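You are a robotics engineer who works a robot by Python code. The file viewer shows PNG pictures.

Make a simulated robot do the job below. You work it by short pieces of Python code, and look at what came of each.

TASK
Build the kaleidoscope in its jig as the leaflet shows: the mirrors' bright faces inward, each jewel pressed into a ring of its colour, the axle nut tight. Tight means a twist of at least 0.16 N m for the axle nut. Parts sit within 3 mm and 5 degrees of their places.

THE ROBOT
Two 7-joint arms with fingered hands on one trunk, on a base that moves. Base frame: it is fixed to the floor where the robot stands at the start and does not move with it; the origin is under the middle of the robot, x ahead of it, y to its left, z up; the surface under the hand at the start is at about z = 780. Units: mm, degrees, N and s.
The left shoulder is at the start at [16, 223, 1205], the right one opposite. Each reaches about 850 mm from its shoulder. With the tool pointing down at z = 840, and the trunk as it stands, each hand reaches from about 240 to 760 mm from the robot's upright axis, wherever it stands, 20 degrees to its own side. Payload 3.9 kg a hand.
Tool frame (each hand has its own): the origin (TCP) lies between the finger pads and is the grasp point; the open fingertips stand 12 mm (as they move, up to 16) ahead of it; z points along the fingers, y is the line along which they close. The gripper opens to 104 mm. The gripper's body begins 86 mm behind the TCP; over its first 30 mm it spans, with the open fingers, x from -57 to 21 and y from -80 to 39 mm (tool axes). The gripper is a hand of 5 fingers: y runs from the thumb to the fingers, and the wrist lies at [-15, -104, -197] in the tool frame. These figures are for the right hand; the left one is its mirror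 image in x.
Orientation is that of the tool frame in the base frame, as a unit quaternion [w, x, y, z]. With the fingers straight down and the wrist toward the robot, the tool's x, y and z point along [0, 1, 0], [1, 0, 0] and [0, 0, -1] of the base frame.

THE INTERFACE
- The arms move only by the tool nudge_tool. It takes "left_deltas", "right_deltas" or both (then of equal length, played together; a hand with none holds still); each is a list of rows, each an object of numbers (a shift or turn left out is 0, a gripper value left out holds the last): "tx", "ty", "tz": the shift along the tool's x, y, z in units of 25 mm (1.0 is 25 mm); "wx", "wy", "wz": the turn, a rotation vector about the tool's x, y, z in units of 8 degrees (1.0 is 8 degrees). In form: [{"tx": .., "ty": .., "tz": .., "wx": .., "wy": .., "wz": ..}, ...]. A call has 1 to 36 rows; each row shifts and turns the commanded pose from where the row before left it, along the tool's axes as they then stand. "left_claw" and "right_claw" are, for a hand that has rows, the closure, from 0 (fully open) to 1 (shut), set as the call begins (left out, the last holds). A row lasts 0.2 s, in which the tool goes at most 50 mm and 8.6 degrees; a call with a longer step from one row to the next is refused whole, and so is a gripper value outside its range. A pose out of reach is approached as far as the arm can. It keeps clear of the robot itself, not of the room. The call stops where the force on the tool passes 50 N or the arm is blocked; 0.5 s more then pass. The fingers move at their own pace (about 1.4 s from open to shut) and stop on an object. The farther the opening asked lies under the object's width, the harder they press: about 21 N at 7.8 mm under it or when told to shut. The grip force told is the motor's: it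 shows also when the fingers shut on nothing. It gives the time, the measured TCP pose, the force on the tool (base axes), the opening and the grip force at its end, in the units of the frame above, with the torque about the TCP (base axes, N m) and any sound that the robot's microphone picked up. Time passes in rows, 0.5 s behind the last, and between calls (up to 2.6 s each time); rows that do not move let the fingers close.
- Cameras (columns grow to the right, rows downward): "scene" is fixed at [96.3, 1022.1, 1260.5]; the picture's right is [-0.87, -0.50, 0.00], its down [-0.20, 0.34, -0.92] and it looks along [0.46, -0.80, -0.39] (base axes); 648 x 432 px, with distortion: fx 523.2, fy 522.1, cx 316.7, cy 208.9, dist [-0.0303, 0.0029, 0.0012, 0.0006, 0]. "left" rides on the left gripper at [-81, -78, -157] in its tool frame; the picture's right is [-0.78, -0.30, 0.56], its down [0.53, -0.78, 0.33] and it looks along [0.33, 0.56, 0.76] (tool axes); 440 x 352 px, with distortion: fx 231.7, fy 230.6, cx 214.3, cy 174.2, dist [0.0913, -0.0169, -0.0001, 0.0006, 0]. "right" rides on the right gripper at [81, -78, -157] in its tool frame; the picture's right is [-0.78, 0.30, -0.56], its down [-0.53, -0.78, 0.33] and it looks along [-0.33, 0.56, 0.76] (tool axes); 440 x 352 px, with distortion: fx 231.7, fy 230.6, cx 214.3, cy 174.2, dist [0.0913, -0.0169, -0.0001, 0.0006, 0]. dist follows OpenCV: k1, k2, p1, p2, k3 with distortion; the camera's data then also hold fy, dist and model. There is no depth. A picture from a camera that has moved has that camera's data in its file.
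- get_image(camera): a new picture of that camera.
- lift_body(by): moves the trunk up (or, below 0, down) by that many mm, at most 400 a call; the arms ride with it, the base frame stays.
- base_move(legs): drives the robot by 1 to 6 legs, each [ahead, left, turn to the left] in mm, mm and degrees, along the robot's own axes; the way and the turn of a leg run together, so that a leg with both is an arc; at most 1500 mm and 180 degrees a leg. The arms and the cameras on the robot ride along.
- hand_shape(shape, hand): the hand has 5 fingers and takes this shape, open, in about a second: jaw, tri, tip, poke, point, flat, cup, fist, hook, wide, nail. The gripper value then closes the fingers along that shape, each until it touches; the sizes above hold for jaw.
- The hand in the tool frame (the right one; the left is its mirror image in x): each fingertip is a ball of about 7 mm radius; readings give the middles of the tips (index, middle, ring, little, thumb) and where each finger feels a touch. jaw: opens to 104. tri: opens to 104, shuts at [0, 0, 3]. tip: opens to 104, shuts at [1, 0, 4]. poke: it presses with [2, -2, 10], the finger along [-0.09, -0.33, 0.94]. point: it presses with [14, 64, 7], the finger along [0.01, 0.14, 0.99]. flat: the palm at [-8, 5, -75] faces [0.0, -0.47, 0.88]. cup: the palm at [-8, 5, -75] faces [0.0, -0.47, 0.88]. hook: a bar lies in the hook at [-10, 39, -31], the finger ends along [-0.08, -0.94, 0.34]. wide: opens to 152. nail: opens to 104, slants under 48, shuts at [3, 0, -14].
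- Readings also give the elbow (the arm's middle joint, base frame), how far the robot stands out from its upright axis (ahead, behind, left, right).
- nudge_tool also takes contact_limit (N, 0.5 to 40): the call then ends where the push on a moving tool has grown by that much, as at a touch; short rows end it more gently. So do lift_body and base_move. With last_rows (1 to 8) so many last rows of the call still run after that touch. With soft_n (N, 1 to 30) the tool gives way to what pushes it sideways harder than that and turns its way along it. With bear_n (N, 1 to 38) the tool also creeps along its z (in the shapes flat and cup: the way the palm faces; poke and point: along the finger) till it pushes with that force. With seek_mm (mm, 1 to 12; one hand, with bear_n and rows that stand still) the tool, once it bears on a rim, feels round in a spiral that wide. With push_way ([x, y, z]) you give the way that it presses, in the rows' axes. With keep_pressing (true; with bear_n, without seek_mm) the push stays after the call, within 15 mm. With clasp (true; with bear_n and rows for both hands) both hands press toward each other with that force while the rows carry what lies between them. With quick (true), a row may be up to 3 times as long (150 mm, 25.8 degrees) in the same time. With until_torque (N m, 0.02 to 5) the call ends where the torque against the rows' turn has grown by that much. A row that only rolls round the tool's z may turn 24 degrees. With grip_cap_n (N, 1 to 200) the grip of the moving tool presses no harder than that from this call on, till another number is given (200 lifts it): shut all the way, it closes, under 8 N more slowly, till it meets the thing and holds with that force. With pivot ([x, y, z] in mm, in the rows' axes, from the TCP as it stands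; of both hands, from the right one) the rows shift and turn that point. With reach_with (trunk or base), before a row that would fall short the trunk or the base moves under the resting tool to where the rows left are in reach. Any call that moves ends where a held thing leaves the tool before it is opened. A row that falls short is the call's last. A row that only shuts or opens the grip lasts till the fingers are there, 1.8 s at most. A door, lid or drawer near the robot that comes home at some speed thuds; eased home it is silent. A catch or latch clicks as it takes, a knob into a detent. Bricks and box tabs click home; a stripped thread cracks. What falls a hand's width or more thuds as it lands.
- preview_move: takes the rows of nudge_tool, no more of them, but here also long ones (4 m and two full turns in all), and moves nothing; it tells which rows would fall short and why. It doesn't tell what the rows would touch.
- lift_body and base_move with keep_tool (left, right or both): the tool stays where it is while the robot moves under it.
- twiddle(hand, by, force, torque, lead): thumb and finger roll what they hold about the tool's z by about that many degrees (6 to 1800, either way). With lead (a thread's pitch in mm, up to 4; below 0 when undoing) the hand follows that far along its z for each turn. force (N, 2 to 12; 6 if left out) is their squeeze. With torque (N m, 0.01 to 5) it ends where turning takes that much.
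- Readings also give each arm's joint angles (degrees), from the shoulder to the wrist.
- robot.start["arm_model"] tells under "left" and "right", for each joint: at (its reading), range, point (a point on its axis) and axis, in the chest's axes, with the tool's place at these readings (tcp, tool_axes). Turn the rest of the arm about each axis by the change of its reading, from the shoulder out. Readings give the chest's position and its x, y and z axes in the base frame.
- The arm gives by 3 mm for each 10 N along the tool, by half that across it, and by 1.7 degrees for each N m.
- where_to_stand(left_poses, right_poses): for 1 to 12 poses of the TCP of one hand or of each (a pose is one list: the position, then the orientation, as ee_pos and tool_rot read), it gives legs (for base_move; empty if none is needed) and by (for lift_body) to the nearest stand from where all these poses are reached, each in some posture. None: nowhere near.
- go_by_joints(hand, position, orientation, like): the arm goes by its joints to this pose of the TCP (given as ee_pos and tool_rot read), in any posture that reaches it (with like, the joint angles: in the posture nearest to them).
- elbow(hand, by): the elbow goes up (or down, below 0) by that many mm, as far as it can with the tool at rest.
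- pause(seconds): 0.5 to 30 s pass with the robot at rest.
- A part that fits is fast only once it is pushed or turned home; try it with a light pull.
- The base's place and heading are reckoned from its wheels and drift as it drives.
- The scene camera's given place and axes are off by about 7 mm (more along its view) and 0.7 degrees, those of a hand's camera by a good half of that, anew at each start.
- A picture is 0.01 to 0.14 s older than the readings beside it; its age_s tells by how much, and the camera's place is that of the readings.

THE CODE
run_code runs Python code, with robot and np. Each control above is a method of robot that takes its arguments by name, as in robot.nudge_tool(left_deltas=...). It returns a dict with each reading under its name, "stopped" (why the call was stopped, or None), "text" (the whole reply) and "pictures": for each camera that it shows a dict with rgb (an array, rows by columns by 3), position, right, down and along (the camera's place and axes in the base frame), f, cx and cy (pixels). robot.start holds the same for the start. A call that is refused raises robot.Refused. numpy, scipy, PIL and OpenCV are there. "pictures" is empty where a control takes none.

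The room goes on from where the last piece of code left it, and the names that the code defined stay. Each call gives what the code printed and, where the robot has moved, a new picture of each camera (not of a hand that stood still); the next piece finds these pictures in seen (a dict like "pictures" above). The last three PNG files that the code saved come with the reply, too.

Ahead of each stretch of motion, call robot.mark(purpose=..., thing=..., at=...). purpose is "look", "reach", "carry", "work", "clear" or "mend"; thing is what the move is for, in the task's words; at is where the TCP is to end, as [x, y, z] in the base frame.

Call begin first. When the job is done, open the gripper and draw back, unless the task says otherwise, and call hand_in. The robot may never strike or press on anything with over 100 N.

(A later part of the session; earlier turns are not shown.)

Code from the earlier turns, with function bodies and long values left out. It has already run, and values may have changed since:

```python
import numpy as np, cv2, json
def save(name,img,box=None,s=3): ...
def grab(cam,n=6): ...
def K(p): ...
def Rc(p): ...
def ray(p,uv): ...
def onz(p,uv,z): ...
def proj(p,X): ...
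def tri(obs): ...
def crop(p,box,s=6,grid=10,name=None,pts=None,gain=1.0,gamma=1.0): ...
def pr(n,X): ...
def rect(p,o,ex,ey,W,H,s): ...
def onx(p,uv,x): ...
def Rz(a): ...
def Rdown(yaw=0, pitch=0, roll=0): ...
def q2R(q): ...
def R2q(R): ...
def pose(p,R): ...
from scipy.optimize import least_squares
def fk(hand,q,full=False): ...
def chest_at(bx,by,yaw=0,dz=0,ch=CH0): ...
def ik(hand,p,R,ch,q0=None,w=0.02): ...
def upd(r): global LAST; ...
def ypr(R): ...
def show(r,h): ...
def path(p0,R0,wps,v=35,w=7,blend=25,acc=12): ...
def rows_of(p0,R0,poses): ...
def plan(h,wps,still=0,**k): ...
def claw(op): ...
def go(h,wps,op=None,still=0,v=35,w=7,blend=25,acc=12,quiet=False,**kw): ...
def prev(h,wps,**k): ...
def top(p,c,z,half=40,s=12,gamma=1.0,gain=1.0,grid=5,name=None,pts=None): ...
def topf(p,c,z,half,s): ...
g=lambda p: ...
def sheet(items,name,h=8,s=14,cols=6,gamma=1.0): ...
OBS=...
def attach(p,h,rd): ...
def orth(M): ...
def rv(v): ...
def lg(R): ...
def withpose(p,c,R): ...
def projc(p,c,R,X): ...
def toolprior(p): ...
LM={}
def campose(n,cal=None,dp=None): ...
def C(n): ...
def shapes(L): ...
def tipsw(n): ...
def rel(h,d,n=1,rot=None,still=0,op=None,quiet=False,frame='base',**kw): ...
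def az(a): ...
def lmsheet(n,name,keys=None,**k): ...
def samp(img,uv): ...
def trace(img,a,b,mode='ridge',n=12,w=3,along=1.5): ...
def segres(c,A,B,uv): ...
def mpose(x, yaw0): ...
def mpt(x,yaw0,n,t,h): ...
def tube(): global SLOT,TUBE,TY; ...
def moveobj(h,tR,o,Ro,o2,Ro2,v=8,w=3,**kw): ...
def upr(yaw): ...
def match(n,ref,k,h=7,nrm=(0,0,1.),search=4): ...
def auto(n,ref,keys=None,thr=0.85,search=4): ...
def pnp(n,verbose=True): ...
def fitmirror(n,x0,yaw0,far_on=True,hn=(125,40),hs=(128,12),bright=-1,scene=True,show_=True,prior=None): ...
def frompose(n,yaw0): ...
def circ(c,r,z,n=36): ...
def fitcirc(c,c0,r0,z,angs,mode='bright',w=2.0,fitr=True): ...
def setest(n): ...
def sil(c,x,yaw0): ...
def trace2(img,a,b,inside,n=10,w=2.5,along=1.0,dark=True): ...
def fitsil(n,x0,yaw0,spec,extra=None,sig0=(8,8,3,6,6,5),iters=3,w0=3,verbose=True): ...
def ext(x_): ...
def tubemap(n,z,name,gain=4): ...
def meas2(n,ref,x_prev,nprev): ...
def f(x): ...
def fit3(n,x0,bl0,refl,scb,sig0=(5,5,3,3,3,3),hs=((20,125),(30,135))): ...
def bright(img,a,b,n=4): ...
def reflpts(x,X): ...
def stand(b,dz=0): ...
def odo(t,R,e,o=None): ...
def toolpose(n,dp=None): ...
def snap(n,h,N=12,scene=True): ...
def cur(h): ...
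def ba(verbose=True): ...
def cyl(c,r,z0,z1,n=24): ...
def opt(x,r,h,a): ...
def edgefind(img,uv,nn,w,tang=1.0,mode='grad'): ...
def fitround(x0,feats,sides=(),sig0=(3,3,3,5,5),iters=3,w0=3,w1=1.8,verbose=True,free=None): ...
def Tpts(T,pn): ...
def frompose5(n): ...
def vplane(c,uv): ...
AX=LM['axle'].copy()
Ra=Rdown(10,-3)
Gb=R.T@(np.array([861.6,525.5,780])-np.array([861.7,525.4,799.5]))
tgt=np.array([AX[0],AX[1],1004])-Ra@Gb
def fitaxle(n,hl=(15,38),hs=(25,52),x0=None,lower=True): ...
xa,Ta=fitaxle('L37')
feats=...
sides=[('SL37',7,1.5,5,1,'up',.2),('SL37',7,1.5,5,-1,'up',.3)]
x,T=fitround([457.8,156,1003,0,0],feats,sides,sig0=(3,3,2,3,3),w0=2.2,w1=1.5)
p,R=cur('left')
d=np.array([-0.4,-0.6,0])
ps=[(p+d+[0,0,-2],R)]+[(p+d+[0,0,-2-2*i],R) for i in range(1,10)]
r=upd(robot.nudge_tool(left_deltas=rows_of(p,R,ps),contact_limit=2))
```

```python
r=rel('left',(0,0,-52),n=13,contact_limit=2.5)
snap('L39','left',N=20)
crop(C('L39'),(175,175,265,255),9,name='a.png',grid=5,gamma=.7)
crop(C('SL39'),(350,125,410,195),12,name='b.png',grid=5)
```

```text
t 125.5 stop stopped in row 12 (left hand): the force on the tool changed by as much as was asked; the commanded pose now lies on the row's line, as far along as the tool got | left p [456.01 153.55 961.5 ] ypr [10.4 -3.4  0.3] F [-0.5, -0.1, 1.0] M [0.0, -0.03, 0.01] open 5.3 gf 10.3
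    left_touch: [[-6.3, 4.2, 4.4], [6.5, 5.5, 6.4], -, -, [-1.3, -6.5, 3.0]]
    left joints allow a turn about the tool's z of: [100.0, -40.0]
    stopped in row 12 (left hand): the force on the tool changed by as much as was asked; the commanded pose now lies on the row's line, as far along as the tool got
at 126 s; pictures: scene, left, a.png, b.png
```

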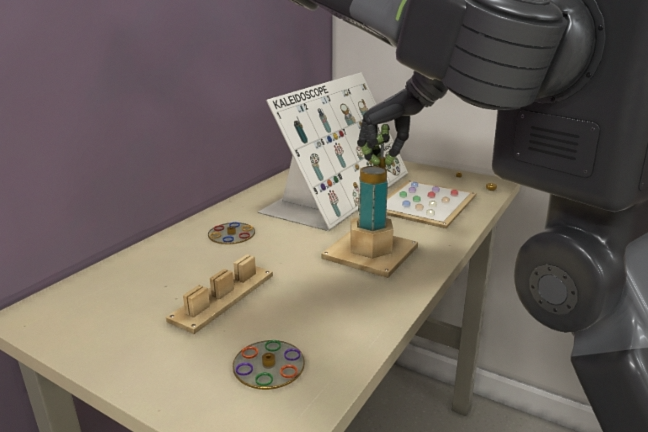

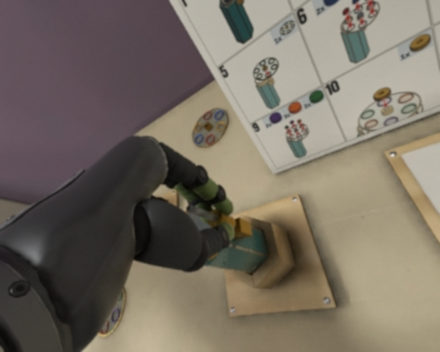

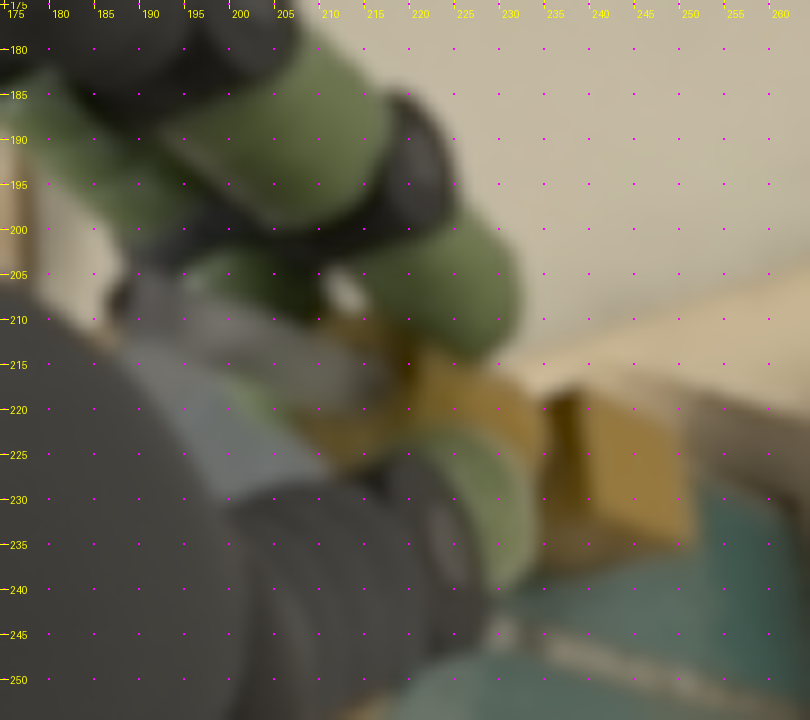

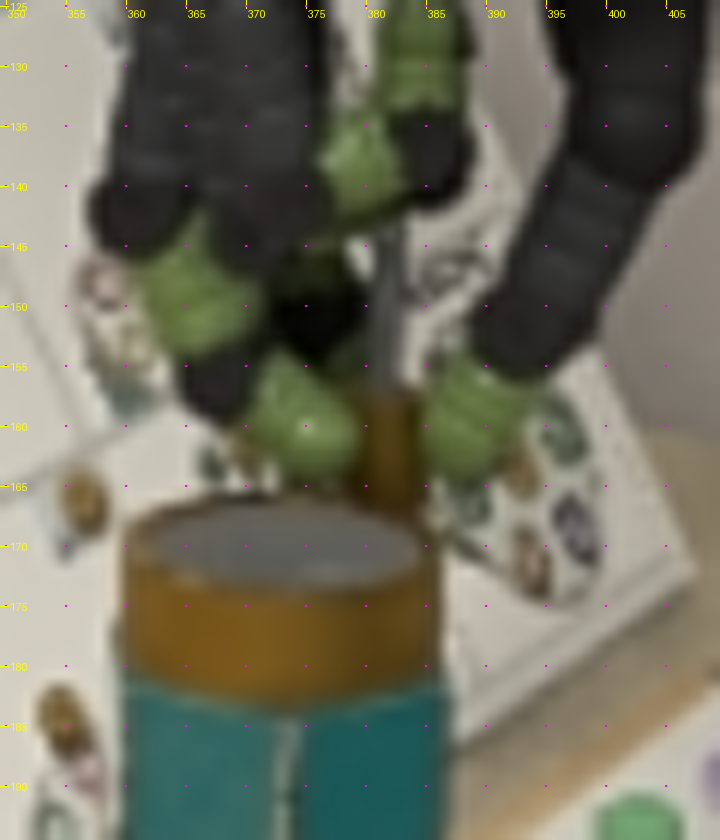

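```python
robot.mark(purpose='clear',thing='long spacer',at=[457,156,1012])
r=rel('left',(0,0,1),n=2,op=23)
W1=np.array([LM['hub1'][0],LM['hub1'][1],780.])
def ringfit(n,c0,z,col,r=10.3):
    c=C(n);c0=np.array(c0[:2],float);s=np.arange(-3.5,3.51,.2);an=np.arange(0,360,20)
    for it in range(3):
        pts=[]
        for a in an:
            X=np.array([[*(c0+(r+s_)*az(a)[:2]),z] for s_ in s]);v=samp(c['f32'],proj(c,X));g=v.max(1)-v.min(1) if col is None else v@np.array(col)
            wt=np.clip(g-g.min()-.5*(g.max()-g.min()),0,None);pts.append(c0+(r+wt@s/max(wt.sum(),1e-9))*az(a)[:2])
        so=least_squares(lambda x:np.linalg.norm(np.array(pts)-x[:2],axis=1)-x[2],np.r_[c0,r],loss='soft_l1',f_scale=.3);c0=so.x[:2]
    return np.r_[c0,z],so.x[2]
COL={'R':(1,-1,0),'B':(-1,0,1),'Y':(1,0,-1),'G':(-1,1,0),'P':(0,-1,1),'O':(1,0,-1)}
for k,a in zip('RYBRYB',range(-2,358,60)):
    ob=[]
    for n in ('L26','L18','Sx','L27'):
        uv=proj(C(n),W1+35*az(a)+[0,0,4])
        if n=='L27' and uv[0]>420: continue
        q,rr=ringfit(n,W1+35*az(a),784,COL[k]);ob.append((C(n),proj(C(n),q)))
    X,e=tri(ob);print(k,a,X,round(rr,1),'az',round(np.degrees(np.arctan2(*(X-W1)[1::-1])),1),'r',round(np.hypot(*(X-W1)[:2]),1))
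Rw=Rdown(-62,-3);tp=W1+[0,0,10.5]-Rw@np.array([0,0.3,3.6])
p,R=cur('left')
wps=[(p+[0,0,58],R),((600,225,1000),Rdown(-30,-3)),(tp+[0,0,70],Rw),(tp+[0,0,16],Rw)]
prev('left',wps+[(tp,Rw)])
robot.mark(purpose='reach',thing='first wheel',at=tp.tolist())
r=go('left',wps,still=1,blend=18,acc=10);print(r['left_fingertips'],r['left_joint angles'])
snap('L40','left',N=20)
crop(C('L40'),(160,150,300,290),8,name='a.png',pts=proj(C('L40'),np.r_[cyl(W1,8.5,782.5,794.5,12),tipsw('L40')]))
crop(C('SL40'),(350,125,410,195),10,name='b.png',grid=5)
crop(C('SL40'),(195,185,275,255),10,name='c.png',grid=5)
```

```text
t 127.3 stop None | left p [457.32 152.26 961.9 ] ypr [10.4 -3.3  0.2] F [-0.3, 0.5, 0.2] M [-0.01, 0.03, 0.01] open 22.0 gf 0.0
    left joints allow a turn about the tool's z of: [100.0, -40.0]
R -2 [784.74 252.62 785.59] 10.4 az -1.6 r 34.9
Y 58 [768.87 283.48 785.05] 10.4 az 57.5 r 35.4
B 118 [733.78 284.68 785.25] 10.4 az 117.3 r 35.0
R 178 [715.29 254.86 784.91] 10.0 az 177.9 r 34.6
Y 238 [731.19 223.92 785.52] 9.7 az -122.1 r 35.0
B 298 [766.19 222.88 785.33] 9.2 az -61.9 r 34.8
every row is in reach
left fingertips at the last pose, as now bent (base frame): [[751.0, 224.0, 790.0], [767.0, 232.0, 790.0], [769.0, 265.0, 848.0], [777.0, 273.0, 855.0], [742.0, 262.0, 789.0]]
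t 131.9 stop None | left p [748.5  253.75 809.6 ] ypr [-62.1  -3.   -0.3] F [0.2, -0.2, 0.6] M [0.03, -0.01, 0.0] open 21.9 gf 0.0
    left joints allow a turn about the tool's z of: [40.0, 0.0]
[[-8.1, 18.6, 4.2], [9.0, 19.6, 4.6], [24.6, -7.5, -56.2], [35.1, -9.1, -61.8], [-0.8, -18.3, 3.2]] [77.6, 40.1, -105.8, 64.4, 110.2, -25.3, -27.0]
at 132 s; pictures: scene, left, a.png, b.png, c.png
```

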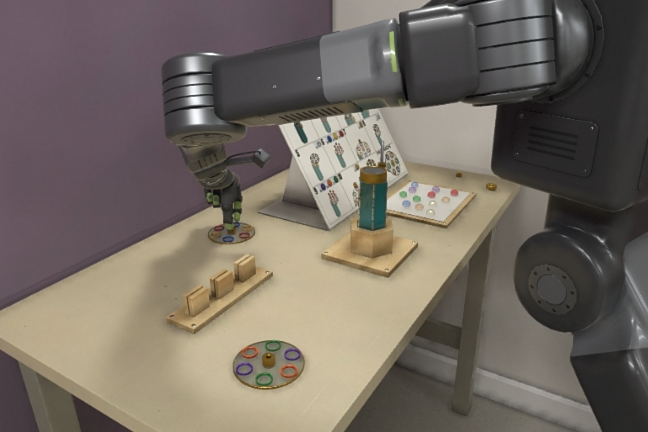

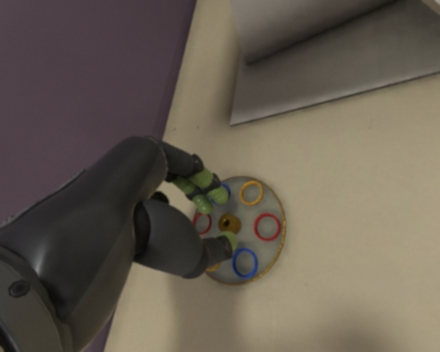

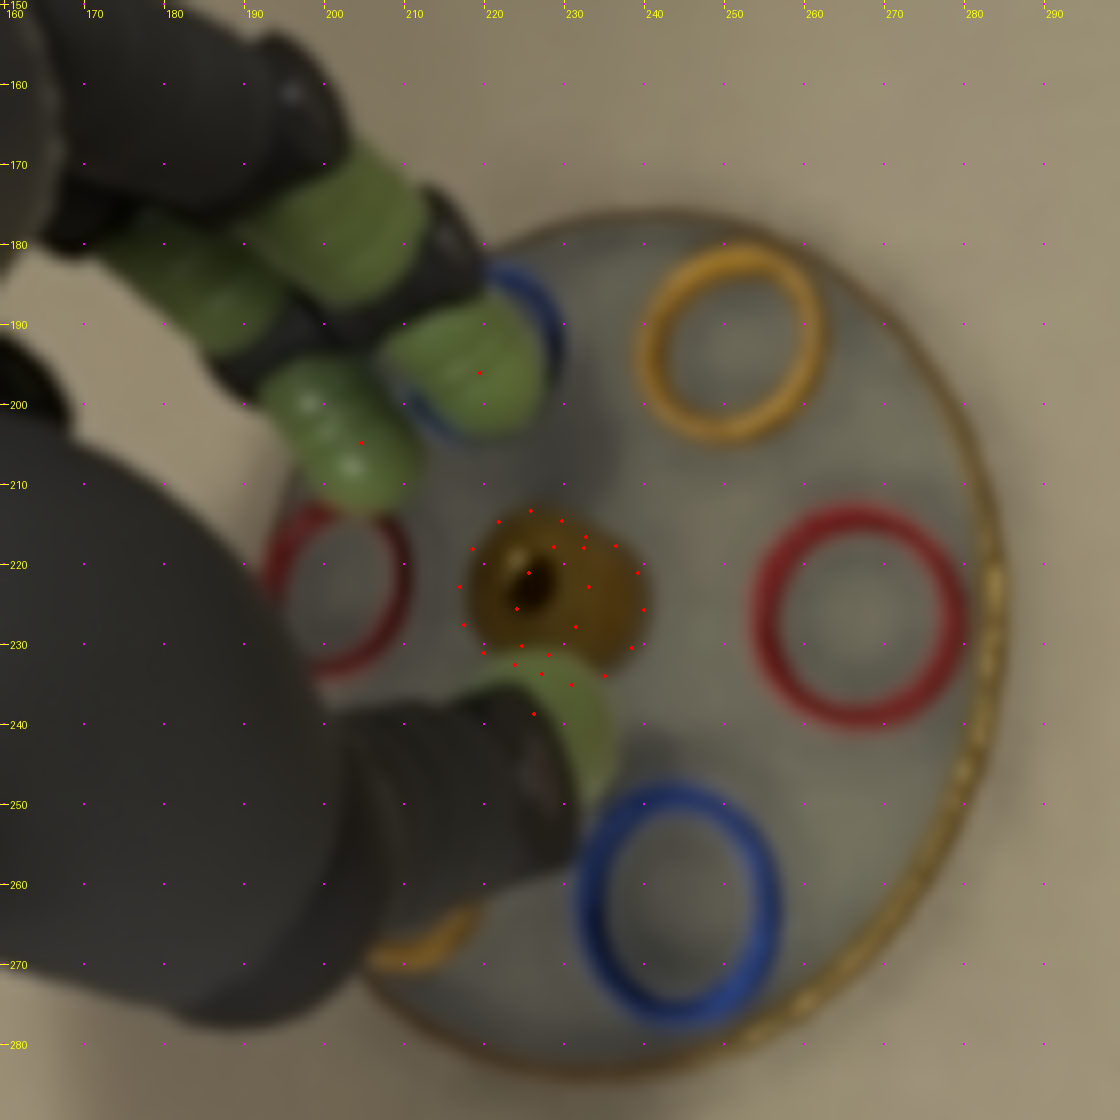

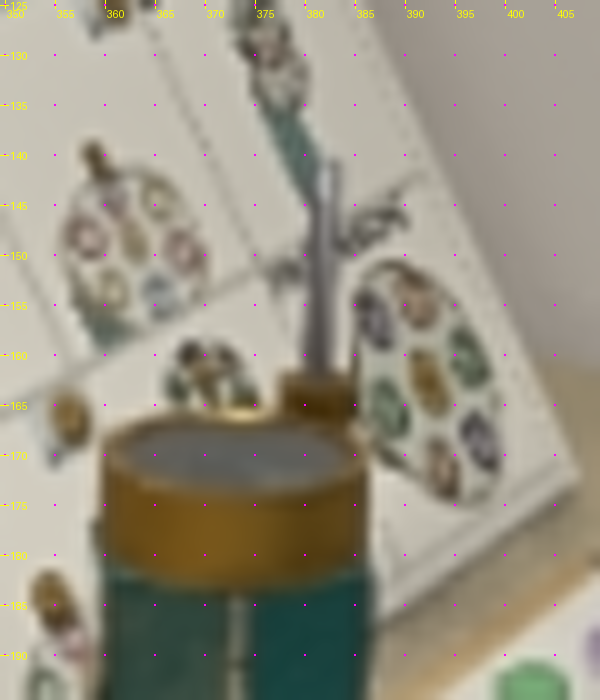

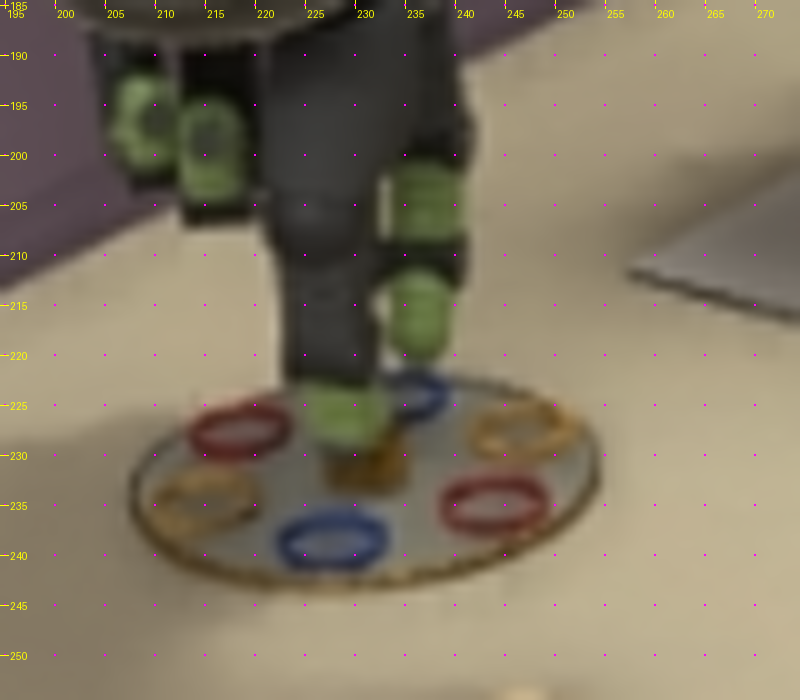

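```python
OBS['L40']={}
for i,(k,a) in enumerate(zip('RYBRYB',range(-2,358,60))):
    LM['w1_%d'%i]=W1+35*az(a-0.2)+[0,0,5.3]
    if i in(2,3,4):
        q,rr=ringfit('L40',LM['w1_%d'%i],785.3,COL[k]);OBS['L40']['w1_%d'%i]=tuple(proj(C('L40'),q))
OBS['L40'].update({'hub1':(225.5,221.9),'foot':(229.3,124.3)});pnp('L40')
t,R=toolpose('L40');tp=W1+[0,0,11]-R@np.array([0.2,0.9,3.8]);print(t,tp-t)
r=rel('left',tp-t,n=5,contact_limit=3,op=18.5);print(r['left_fingertips'])
r=rel('left',(0,0,0),n=1,op=0,grip_cap_n=12);print(r['left_fingertips'])
snap('L41','left',N=20)
crop(C('L41'),(175,170,290,285),8,name='a.png',grid=5,gamma=.7)
crop(C('SL41'),(195,195,275,255),10,name='c.png',grid=5)
```

```text
L40 dp [-0.03  0.63  0.14  0.01  0.   -0.01] rms 0.20 {}
[748.36 253.8  810.49] [  0.78   0.68 -15.74]
t 133.8 stop stopped in row 5 (left hand): the force on the tool changed by as much as was asked; the commanded pose now lies on the row's line, as far along as the tool got | left p [749.2  254.16 796.8 ] ypr [-62.1  -3.   -0.4] F [-0.2, 0.1, 1.2] M [0.05, 0.0, 0.04] open 18.5 gf 0.2
    left_touch: [-, -, -, -, [-4.7, -20.1, 10.7]]
    left joints allow a turn about the tool's z of: [40.0, 0.0]
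    stopped in row 5 (left hand): the force on the tool changed by as much as was asked; the commanded pose now lies on the row's line, as far along as the tool got
[[-9.0, 15.8, 3.8], [9.3, 16.4, 4.1], [25.1, -7.5, -54.4], [35.6, -8.1, -62.1], [-0.2, -17.4, 2.7]]
t 134.7 stop None | left p [748.7  253.26 794.8 ] ypr [-62.2  -2.9  -0.2] F [0.0, -1.4, -1.0] M [0.01, 0.0, -0.02] open 12.0 gf 8.9
    left_touch: [[-5.0, 8.0, 2.7], [5.2, 9.3, 2.9], -, -, [-1.1, -6.7, 3.4]]
    left joints allow a turn about the tool's z of: [40.0, 0.0]
[[-8.1, 12.0, 4.3], [9.2, 13.1, 3.1], [25.6, -7.4, -56.4], [35.6, -7.8, -63.6], [0.3, -12.2, 2.4]]
at 135 s; pictures: scene, left, a.png, c.png
```

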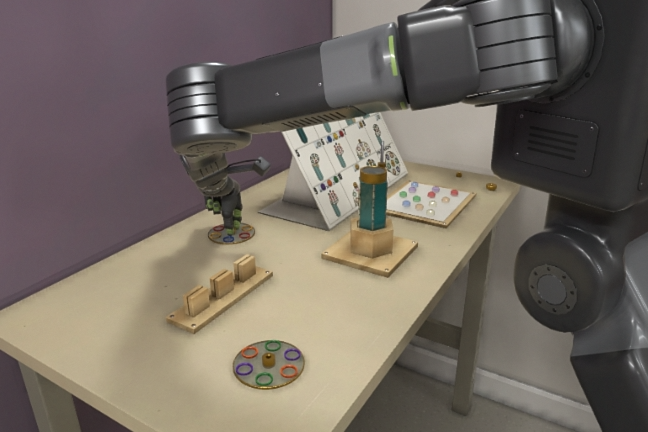

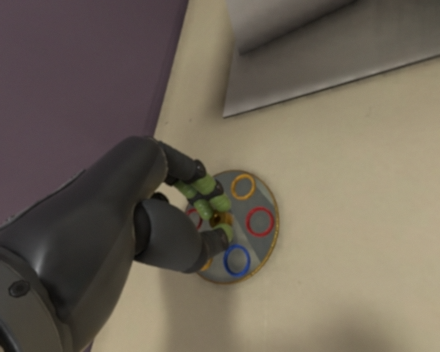

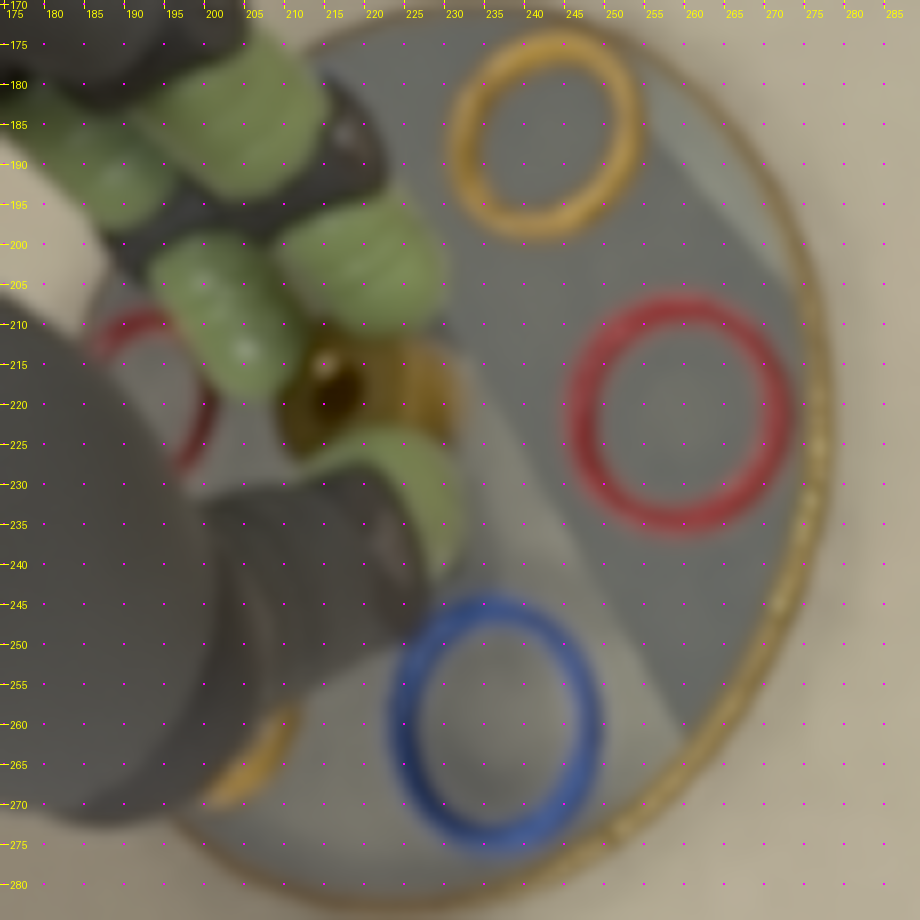

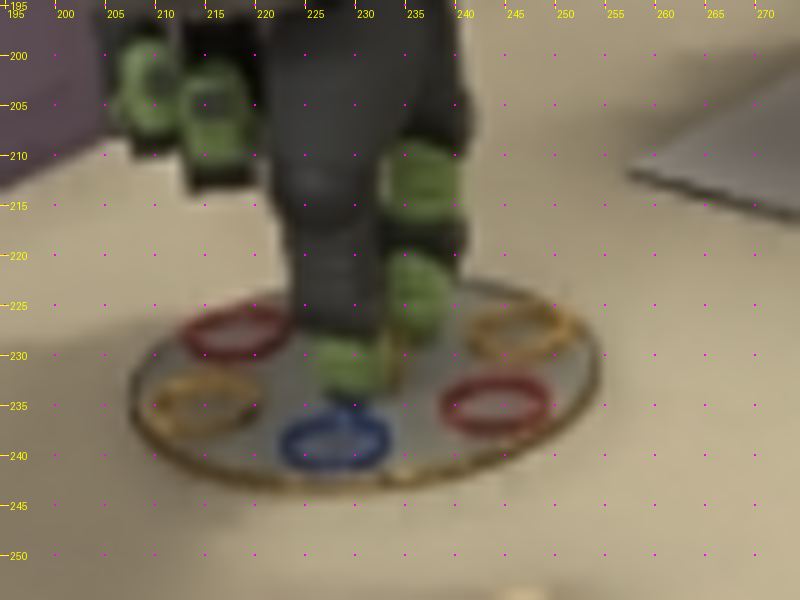

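```python
p,R=cur('left')
Ra=Rdown(28,-3);Gb=Rw.T@(W1-np.array([749.2,254.2,795.3]))
tgt=np.array([AX[0],AX[1],1004])-Ra@Gb
robot.mark(purpose='carry',thing='first wheel',at=tgt.tolist())
wps=[(p+[0,0,50],R),((610,250,1010),Rdown(-15,-3)),(tgt+[8,8,16],Ra),(tgt,Ra)]
r=go('left',wps,blend=30,still=1,acc=8,v=28)
print(r['left_fingertips'],r['left_joint angles'])
snap('L42','left',N=30)
auto('L42','L37',keys=['j2','j3','j4','BL'],thr=.8);auto('L42','L5',keys=['TL'],thr=.8);pnp('L42')
crop(C('L42'),(175,160,300,295),9,name='a.png',grid=5,gamma=.7,pts=proj(C('L42'),[AX,(457.25,155.7,931.5)]))
crop(C('SL42'),(345,110,420,180),14,name='b.png',grid=5,pts=proj(C('SL42'),[AX,(457.25,155.7,931.5)]))
```

```text
t 139.9 stop None | left p [ 458.9   154.67 1019.8 ] ypr [28.2 -2.8 -0.3] F [0.0, -0.1, -0.8] M [-0.01, 0.01, -0.04] open 10.1 gf 11.6
    left_touch: [[-6.0, 6.5, 2.9], [6.1, 8.2, 4.4], -, -, [0.0, -6.9, 3.1]]
    left joints allow a turn about the tool's z of: [310.0, -50.0]
[[-9.2, 10.0, 2.7], [8.6, 12.2, 3.6], [25.8, -4.7, -65.5], [36.8, -5.7, -70.9], [0.3, -12.2, 2.4]] [114.1, 4.3, -109.6, 110.7, 88.1, -101.9, 153.3]
L42 {'j2': 0.96, 'j3': 0.79, 'j4': 0.92, 'BL': 0.98}
L42 {'TL': 0.0}
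L42 dp [ 0.36  1.03  0.02  0.07 -0.02 -0.04] rms 0.19 {}
at 140 s; pictures: scene, left, a.png, b.png
```

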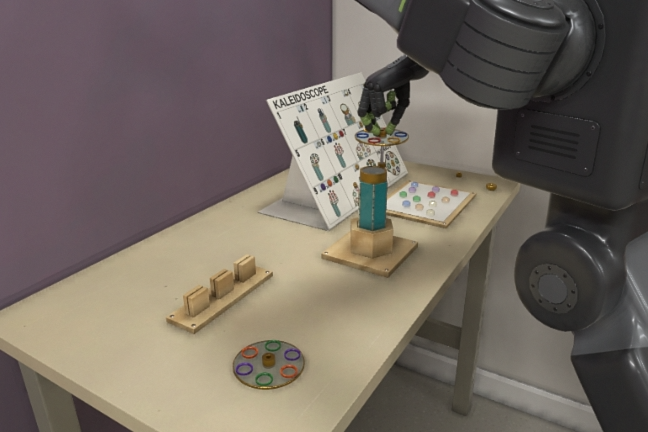

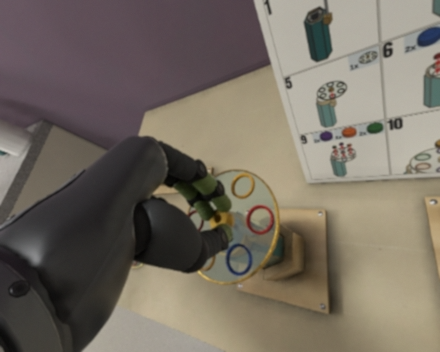

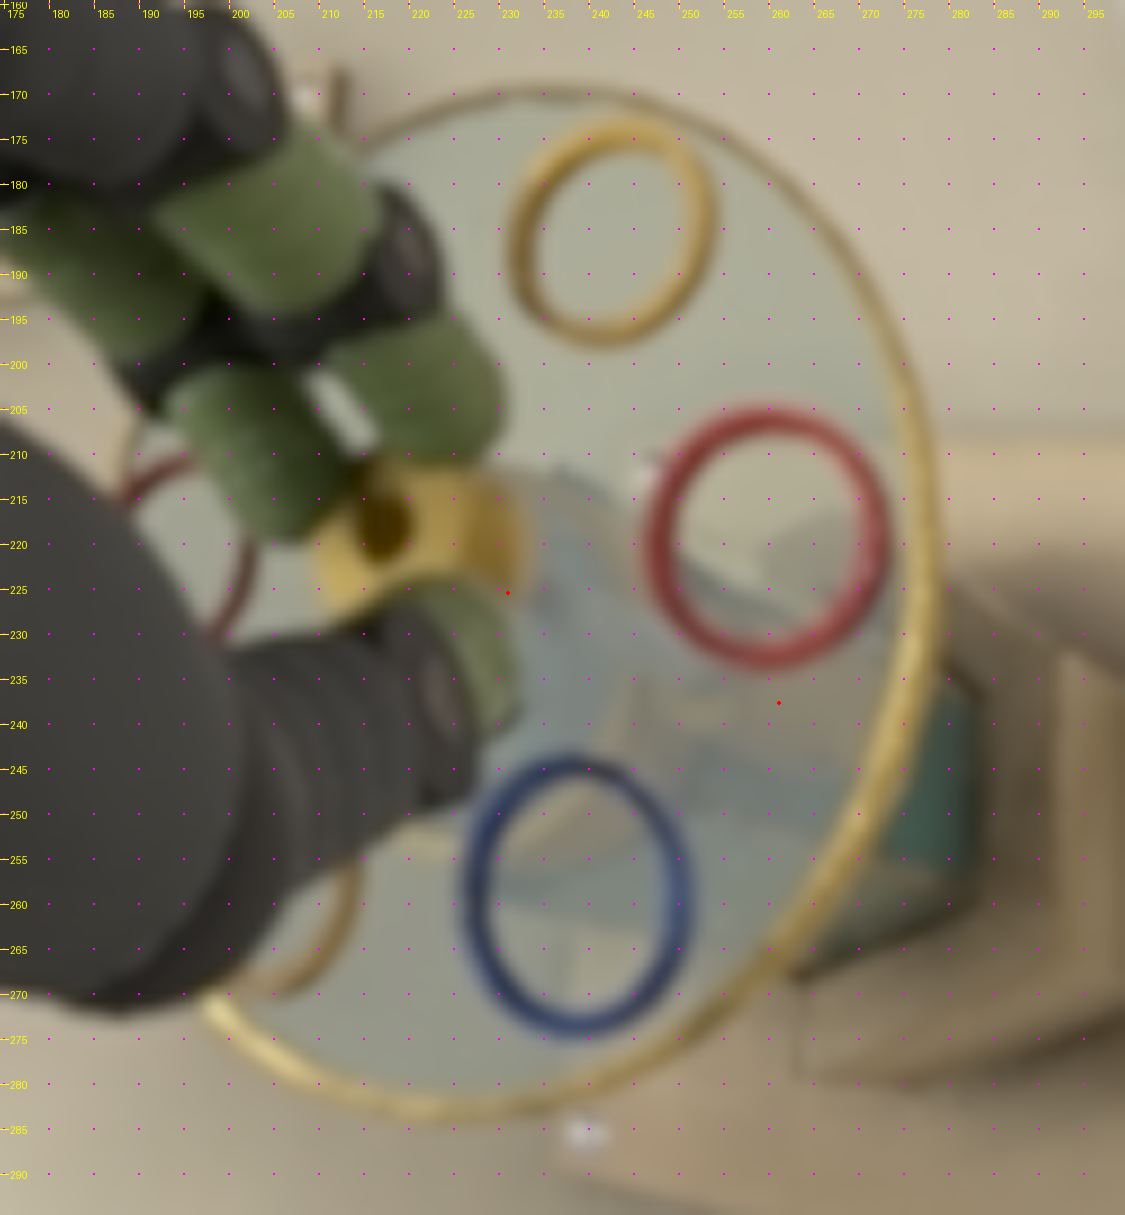

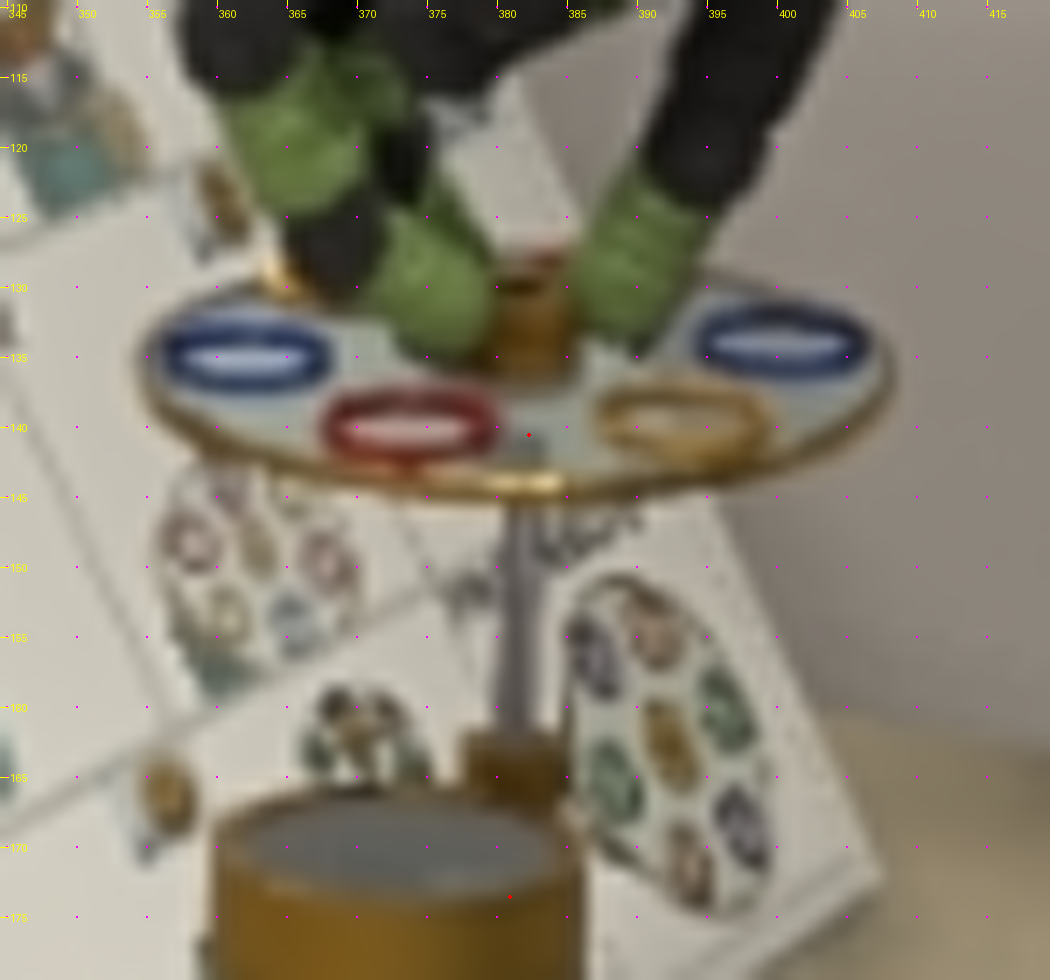

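```python
def wring(x,i): return x[:3]+rv([x[3],x[4],0])@(35*az(x[5]+60*i)+[0,0,5.3])
def fitwheel(x0,cols,views,sig0=(3,3,2,3,3,5),verbose=True,extra=None):
    """x: underside centre, tilt, azimuth of ring 0. views: {pic:[ring indices]}"""
    x=np.array(x0,float)
    for it in range(2):
        ob=[]
        for n,idx in views.items():
            for i in idx:
                X=wring(x,i);q,rr=ringfit(n,X,X[2],COL[cols[i%3]]);ob.append((C(n),i,proj(C(n),q)))
        def f(x_): return np.concatenate([(proj(c,wring(x_,i))-uv)/.2 for c,i,uv in ob]+[(x_-x0)/np.array(sig0)]+([extra(x_)] if extra else []))
        s=least_squares(f,x,loss='soft_l1');x=s.x
    if verbose: print('wheel',x,'sd',np.sqrt(np.diag(np.linalg.inv(s.jac.T@s.jac))),'\n res',np.round(s.fun[:2*len(ob)]*.2,1))
    return x,ob
OBS['L42']['j3']=(239.8,285.4);OBS['L42']['j1']=(246.6,211.8);pnp('L42')
x,ob=fitwheel([459,156.5,1004,0,0,88],'RYB',{'L42':[2,3,4],'SL42':[0,1,2,5]})
xa,Ta=fitround([457.25,155.65,931.5,0,0],[],[('SL42','r',28,50,1,'up',.2),('SL42','r',28,50,-1,'up',.2)],sig0=(1,1,.05,.15,.15),free={'r':(2.75,.3)},w0=2,w1=1.5)
print(toolpose('L42')[0],tgt,proj(C('L42'),x[:3]+[0,0,14.5]))
crop(C('SL42'),(345,110,420,170),12,name='b.png',grid=5,pts=[uv for c,i,uv in ob[3:]])
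```

```text
L42 dp [ 0.41  0.96 -0.05  0.06 -0.01 -0.06] rms 0.24 {'j1': [0.5, -0.3]}
wheel [ 459.54  156.4  1002.48   -2.49   -1.39   91.09] sd [0.15 0.29 0.25 0.58 0.51 0.31] 
 res [ 0.   0.2  0.1 -0.  -0.1 -0.1 -0.3 -0.  -0.1 -0.1  0.   0.   0.1  0.4]
fit [457.41 155.72 931.5    0.01  -0.02] {'r': 2.8} sd [0.43 0.93 0.05 0.15 0.15 0.15]
  res px ['-0.00±0.16', '-0.01±0.24']
[ 458.4   155.76 1019.05] [ 456.66  154.95 1019.3 ] [217.1  217.44]
at 140 s; pictures: b.png
```

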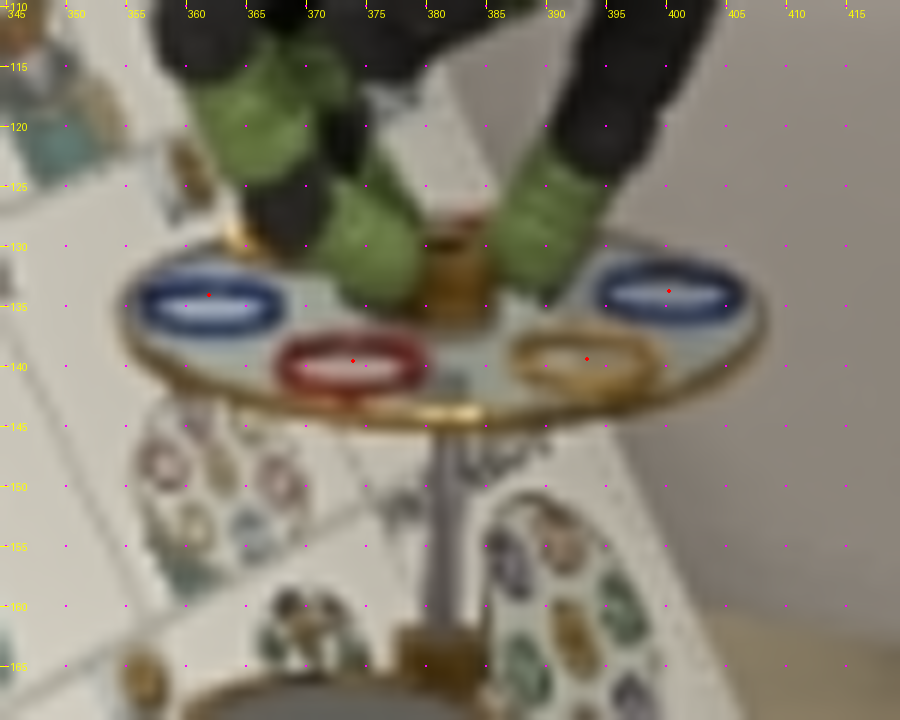

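```python
t,R=toolpose('L42');xw=x.copy();xw[:3]+=[0.1,0.4,-0.6]
Ro=rv([xw[3],xw[4],0])@Rz(xw[5]);GRIP=(R.T@(xw[:3]-t),R.T@Ro)
robot.mark(purpose='carry',thing='first wheel',at=[457,155,969])
D=Rz(88.2)@Ro.T;o2=np.array([457.35,155.65,999.5]);t2=o2+D@(t-xw[:3]);R2=D@R
ps=[((t+t2)/2,rv(lg(D)/2)@R),(t2,R2),(t2+[0,0,-1],R2)]+[(t2+[0,0,-1-2*i],R2) for i in range(1,8)]
r=upd(robot.nudge_tool(left_deltas=rows_of(t,R,ps),contact_limit=2));show(r,'left')
snap('L43','left',N=25)
auto('L43','L42',keys=['j2','j3','j4','BL'],thr=.8);pnp('L43')
t,R=toolpose('L43');Ro=R@GRIP[1];x0=np.r_[t+R@GRIP[0],np.degrees(-Ro[1,2]),np.degrees(Ro[0,2]),np.degrees(np.arctan2(Ro[1,0],Ro[0,0]))];print(x0)
x,ob=fitwheel(x0,'RYB',{'L43':[2,3,4],'SL43':[0,1,2,5]})
crop(C('SL43'),(345,110,420,180),12,name='b.png',grid=5)
```

```text
t 141.9 stop stopped in row 7 (left hand): the force on the tool changed by as much as was asked; the commanded pose now lies on the row's line, as far along as the tool got | left p [ 454.2   155.13 1011.8 ] ypr [25.  -2.8  2.5] F [-0.2, 0.2, 1.1] M [-0.03, -0.02, 0.03] open 10.2 gf 12.3
    left_touch: [[-5.9, 7.2, 3.5], [5.8, 8.9, 3.7], -, -, [-0.2, -6.9, 3.4]]
    left joints allow a turn about the tool's z of: [300.0, -60.0]
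    stopped in row 7 (left hand): the force on the tool changed by as much as was asked; the commanded pose now lies on the row's line, as far along as the tool got
L43 {'j2': 0.98, 'j3': 0.93, 'j4': 0.98, 'BL': 0.98}
L43 dp [ 0.8   0.43  0.1   0.03 -0.04 -0.02] rms 0.22 {}
[455.5  156.82 994.67  -0.11  -0.01  88.06]
wheel [455.63 156.25 994.84  -1.56  -1.13  87.97] sd [0.12 0.27 0.19 0.55 0.36 0.25] 
 res [ 0.  -0.1 -0.   0.  -0.   0.2  0.   0.  -0.1 -0.  -0.  -0.   0.1 -0.1]
at 142 s; pictures: scene, left, b.png
```

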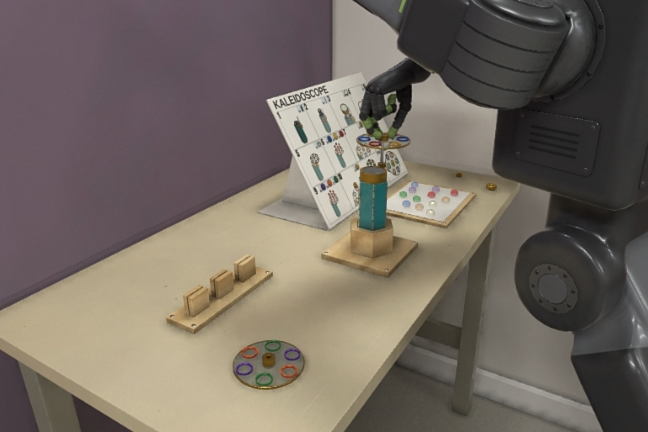

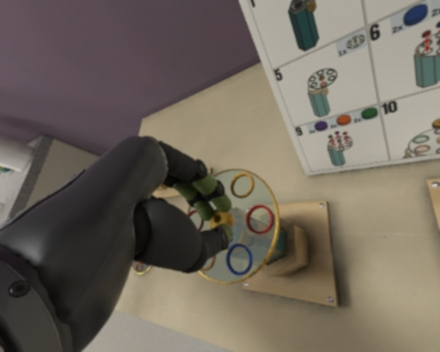

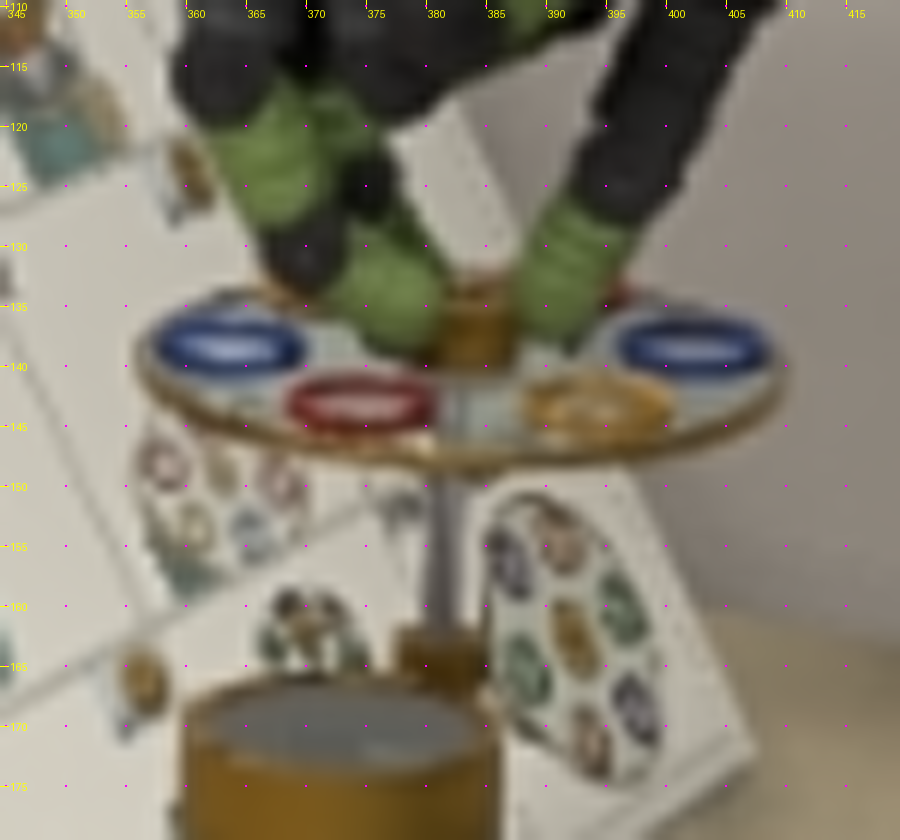

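```python
robot.mark(purpose='carry',thing='first wheel',at=[457,155,969])
p,R=cur('left');d=np.array([1.65,-0.7,0])
ps=[(p+d*.5+[0,0,1.2],R),(p+d+[0,0,1.2],R)]+[(p+d+[0,0,1.2-1.7*i],R) for i in range(1,8)]
r=upd(robot.nudge_tool(left_deltas=rows_of(p,R,ps),contact_limit=2.5));show(r,'left')
snap('L44','left',N=25)
auto('L44','L43',keys=['j2','j3','j4','BL'],thr=.8);pnp('L44')
def wheel0(n):
    t,R=toolpose(n);Ro=R@GRIP[1];return np.r_[t+R@GRIP[0],np.degrees(-Ro[1,2]),np.degrees(Ro[0,2]),np.degrees(np.arctan2(Ro[1,0],Ro[0,0]))]
x0=wheel0('L44');print(x0)
x,ob=fitwheel(x0,'RYB',{'L44':[2,3,4],'SL44':[0,1,2,5]})
crop(C('SL44'),(345,110,420,180),10,name='b.png',grid=5)
```

```text
t 144.0 stop None | left p [ 456.71  154.25 1000.8 ] ypr [25.  -2.8  2.5] F [-0.3, -0.1, -1.2] M [-0.01, -0.01, 0.02] open 10.2 gf 12.0
    left_touch: [[-6.2, 7.0, 3.0], [5.3, 8.5, 3.4], -, -, [0.0, -7.2, 3.2]]
    left joints allow a turn about the tool's z of: [300.0, -60.0]
L44 {'j2': 0.99, 'j3': 0.96, 'j4': 0.96, 'BL': 0.97}
L44 dp [ 0.44  0.91 -0.    0.04 -0.03  0.01] rms 0.24 {}
[458.29 156.65 983.8   -0.08  -0.01  88.06]
wheel [458.17 155.66 984.21  -1.37  -0.32  88.21] sd [0.12 0.25 0.18 0.52 0.33 0.24] 
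 res [-0.  -0.2  0.   0.1  0.   0.   0.1 -0.   0.   0.   0.1  0.   0.  -0. ]
at 144 s; pictures: scene, left, b.png
```

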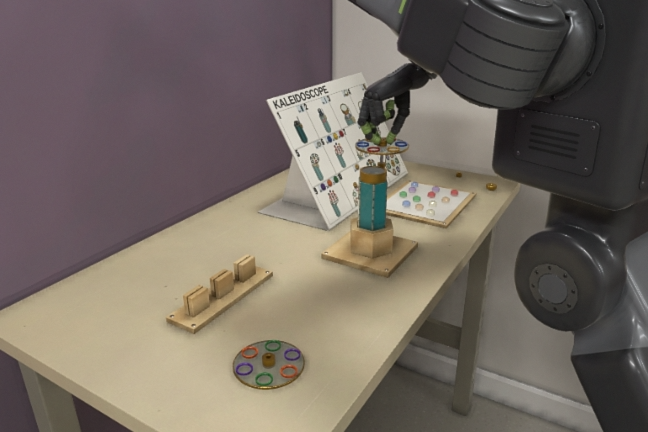

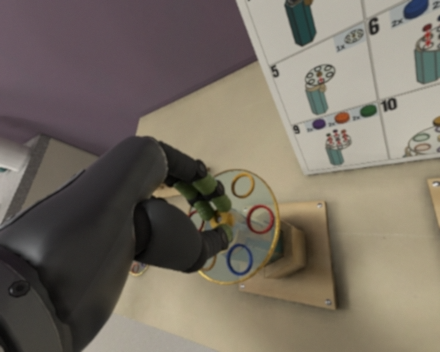

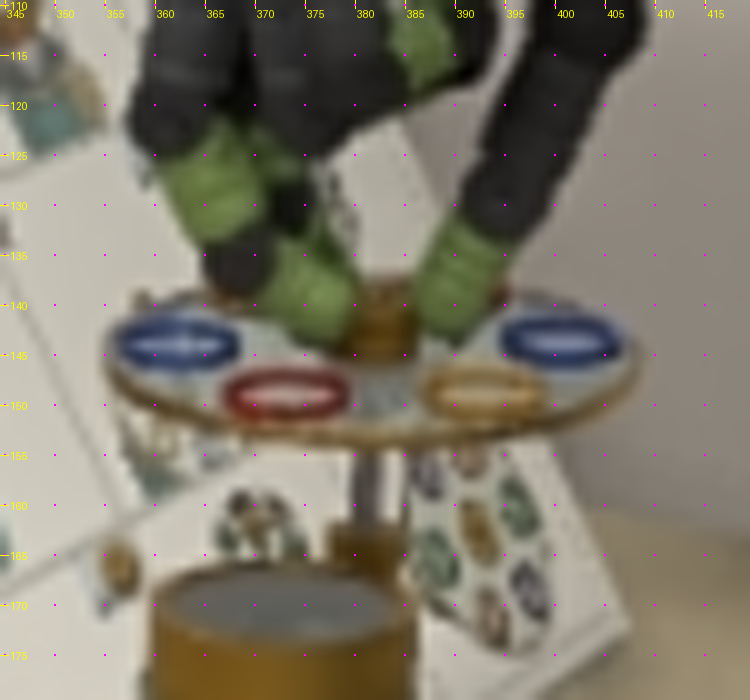

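```python
r=rel('left',(-0.4,0,-35),n=10,contact_limit=2.5)
robot.mark(purpose='work',thing='first wheel',at=[457,155,968])
r=upd(robot.nudge_tool(left_deltas=[{}]*6,bear_n=16));show(r,'left');print(r.get('left_mean force'))
snap('L45','left',N=25)
auto('L45','L44',keys=['j2','j3','j4','BL'],thr=.8);pnp('L45')
x0=wheel0('L45');print(x0)
x,ob=fitwheel(x0,'RYB',{'L45':[2,3,4],'SL45':[0,1,2,5]})
crop(C('SL45'),(345,120,420,195),10,name='b.png',grid=5)
```

```text
t 146.7 stop stopped in row 10 (left hand): the force on the tool changed by as much as was asked; the commanded pose now lies on the row's line, as far along as the tool got | left p [454.81 154.24 969.8 ] ypr [25.  -2.8  2.5] F [-1.2, -1.0, 0.8] M [-0.01, -0.01, -0.01] open 10.6 gf 11.7
    left_touch: [[-6.0, 6.9, 2.9], [5.8, 7.9, 3.1], -, -, [0.0, -6.8, 3.1]]
    left joints allow a turn about the tool's z of: [110.0, -30.0]
    stopped in row 10 (left hand): the force on the tool changed by as much as was asked; the commanded pose now lies on the row's line, as far along as the tool got
t 148.1 stop None | left p [457.21 153.56 969.3 ] ypr [25.  -2.8  2.2] F [-2.4, -0.8, 14.9] M [-0.06, 0.12, -0.02] open 10.7 gf 11.9
    left_touch: [[-6.2, 7.5, 3.2], [6.1, 8.3, 3.3], -, -, [-2.5, -10.5, 6.2]]
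    left joints allow a turn about the tool's z of: [110.0, -30.0]
[-1.18, -0.93, 12.75]
L45 {'j2': 0.95, 'j3': 0.74, 'j4': 0.96, 'BL': 0.99}
L45 dp [ 0.42  0.75  0.02  0.04 -0.01 -0.06] rms 0.27 {'BL': [0.6, 0.1]}
[457.25 155.7  952.31  -0.32  -0.1   88.  ]
wheel [457.66 155.37 952.9   -0.08  -1.68  88.1 ] sd [0.16 0.28 0.2  0.59 0.4  0.3 ] 
 res [ 0.1 -0.2 -0.1  0.   0.1  0.2  0.2  0.  -0.4 -0.   0.  -0.   0.2 -0.1]
at 148 s; pictures: scene, left, b.png
```

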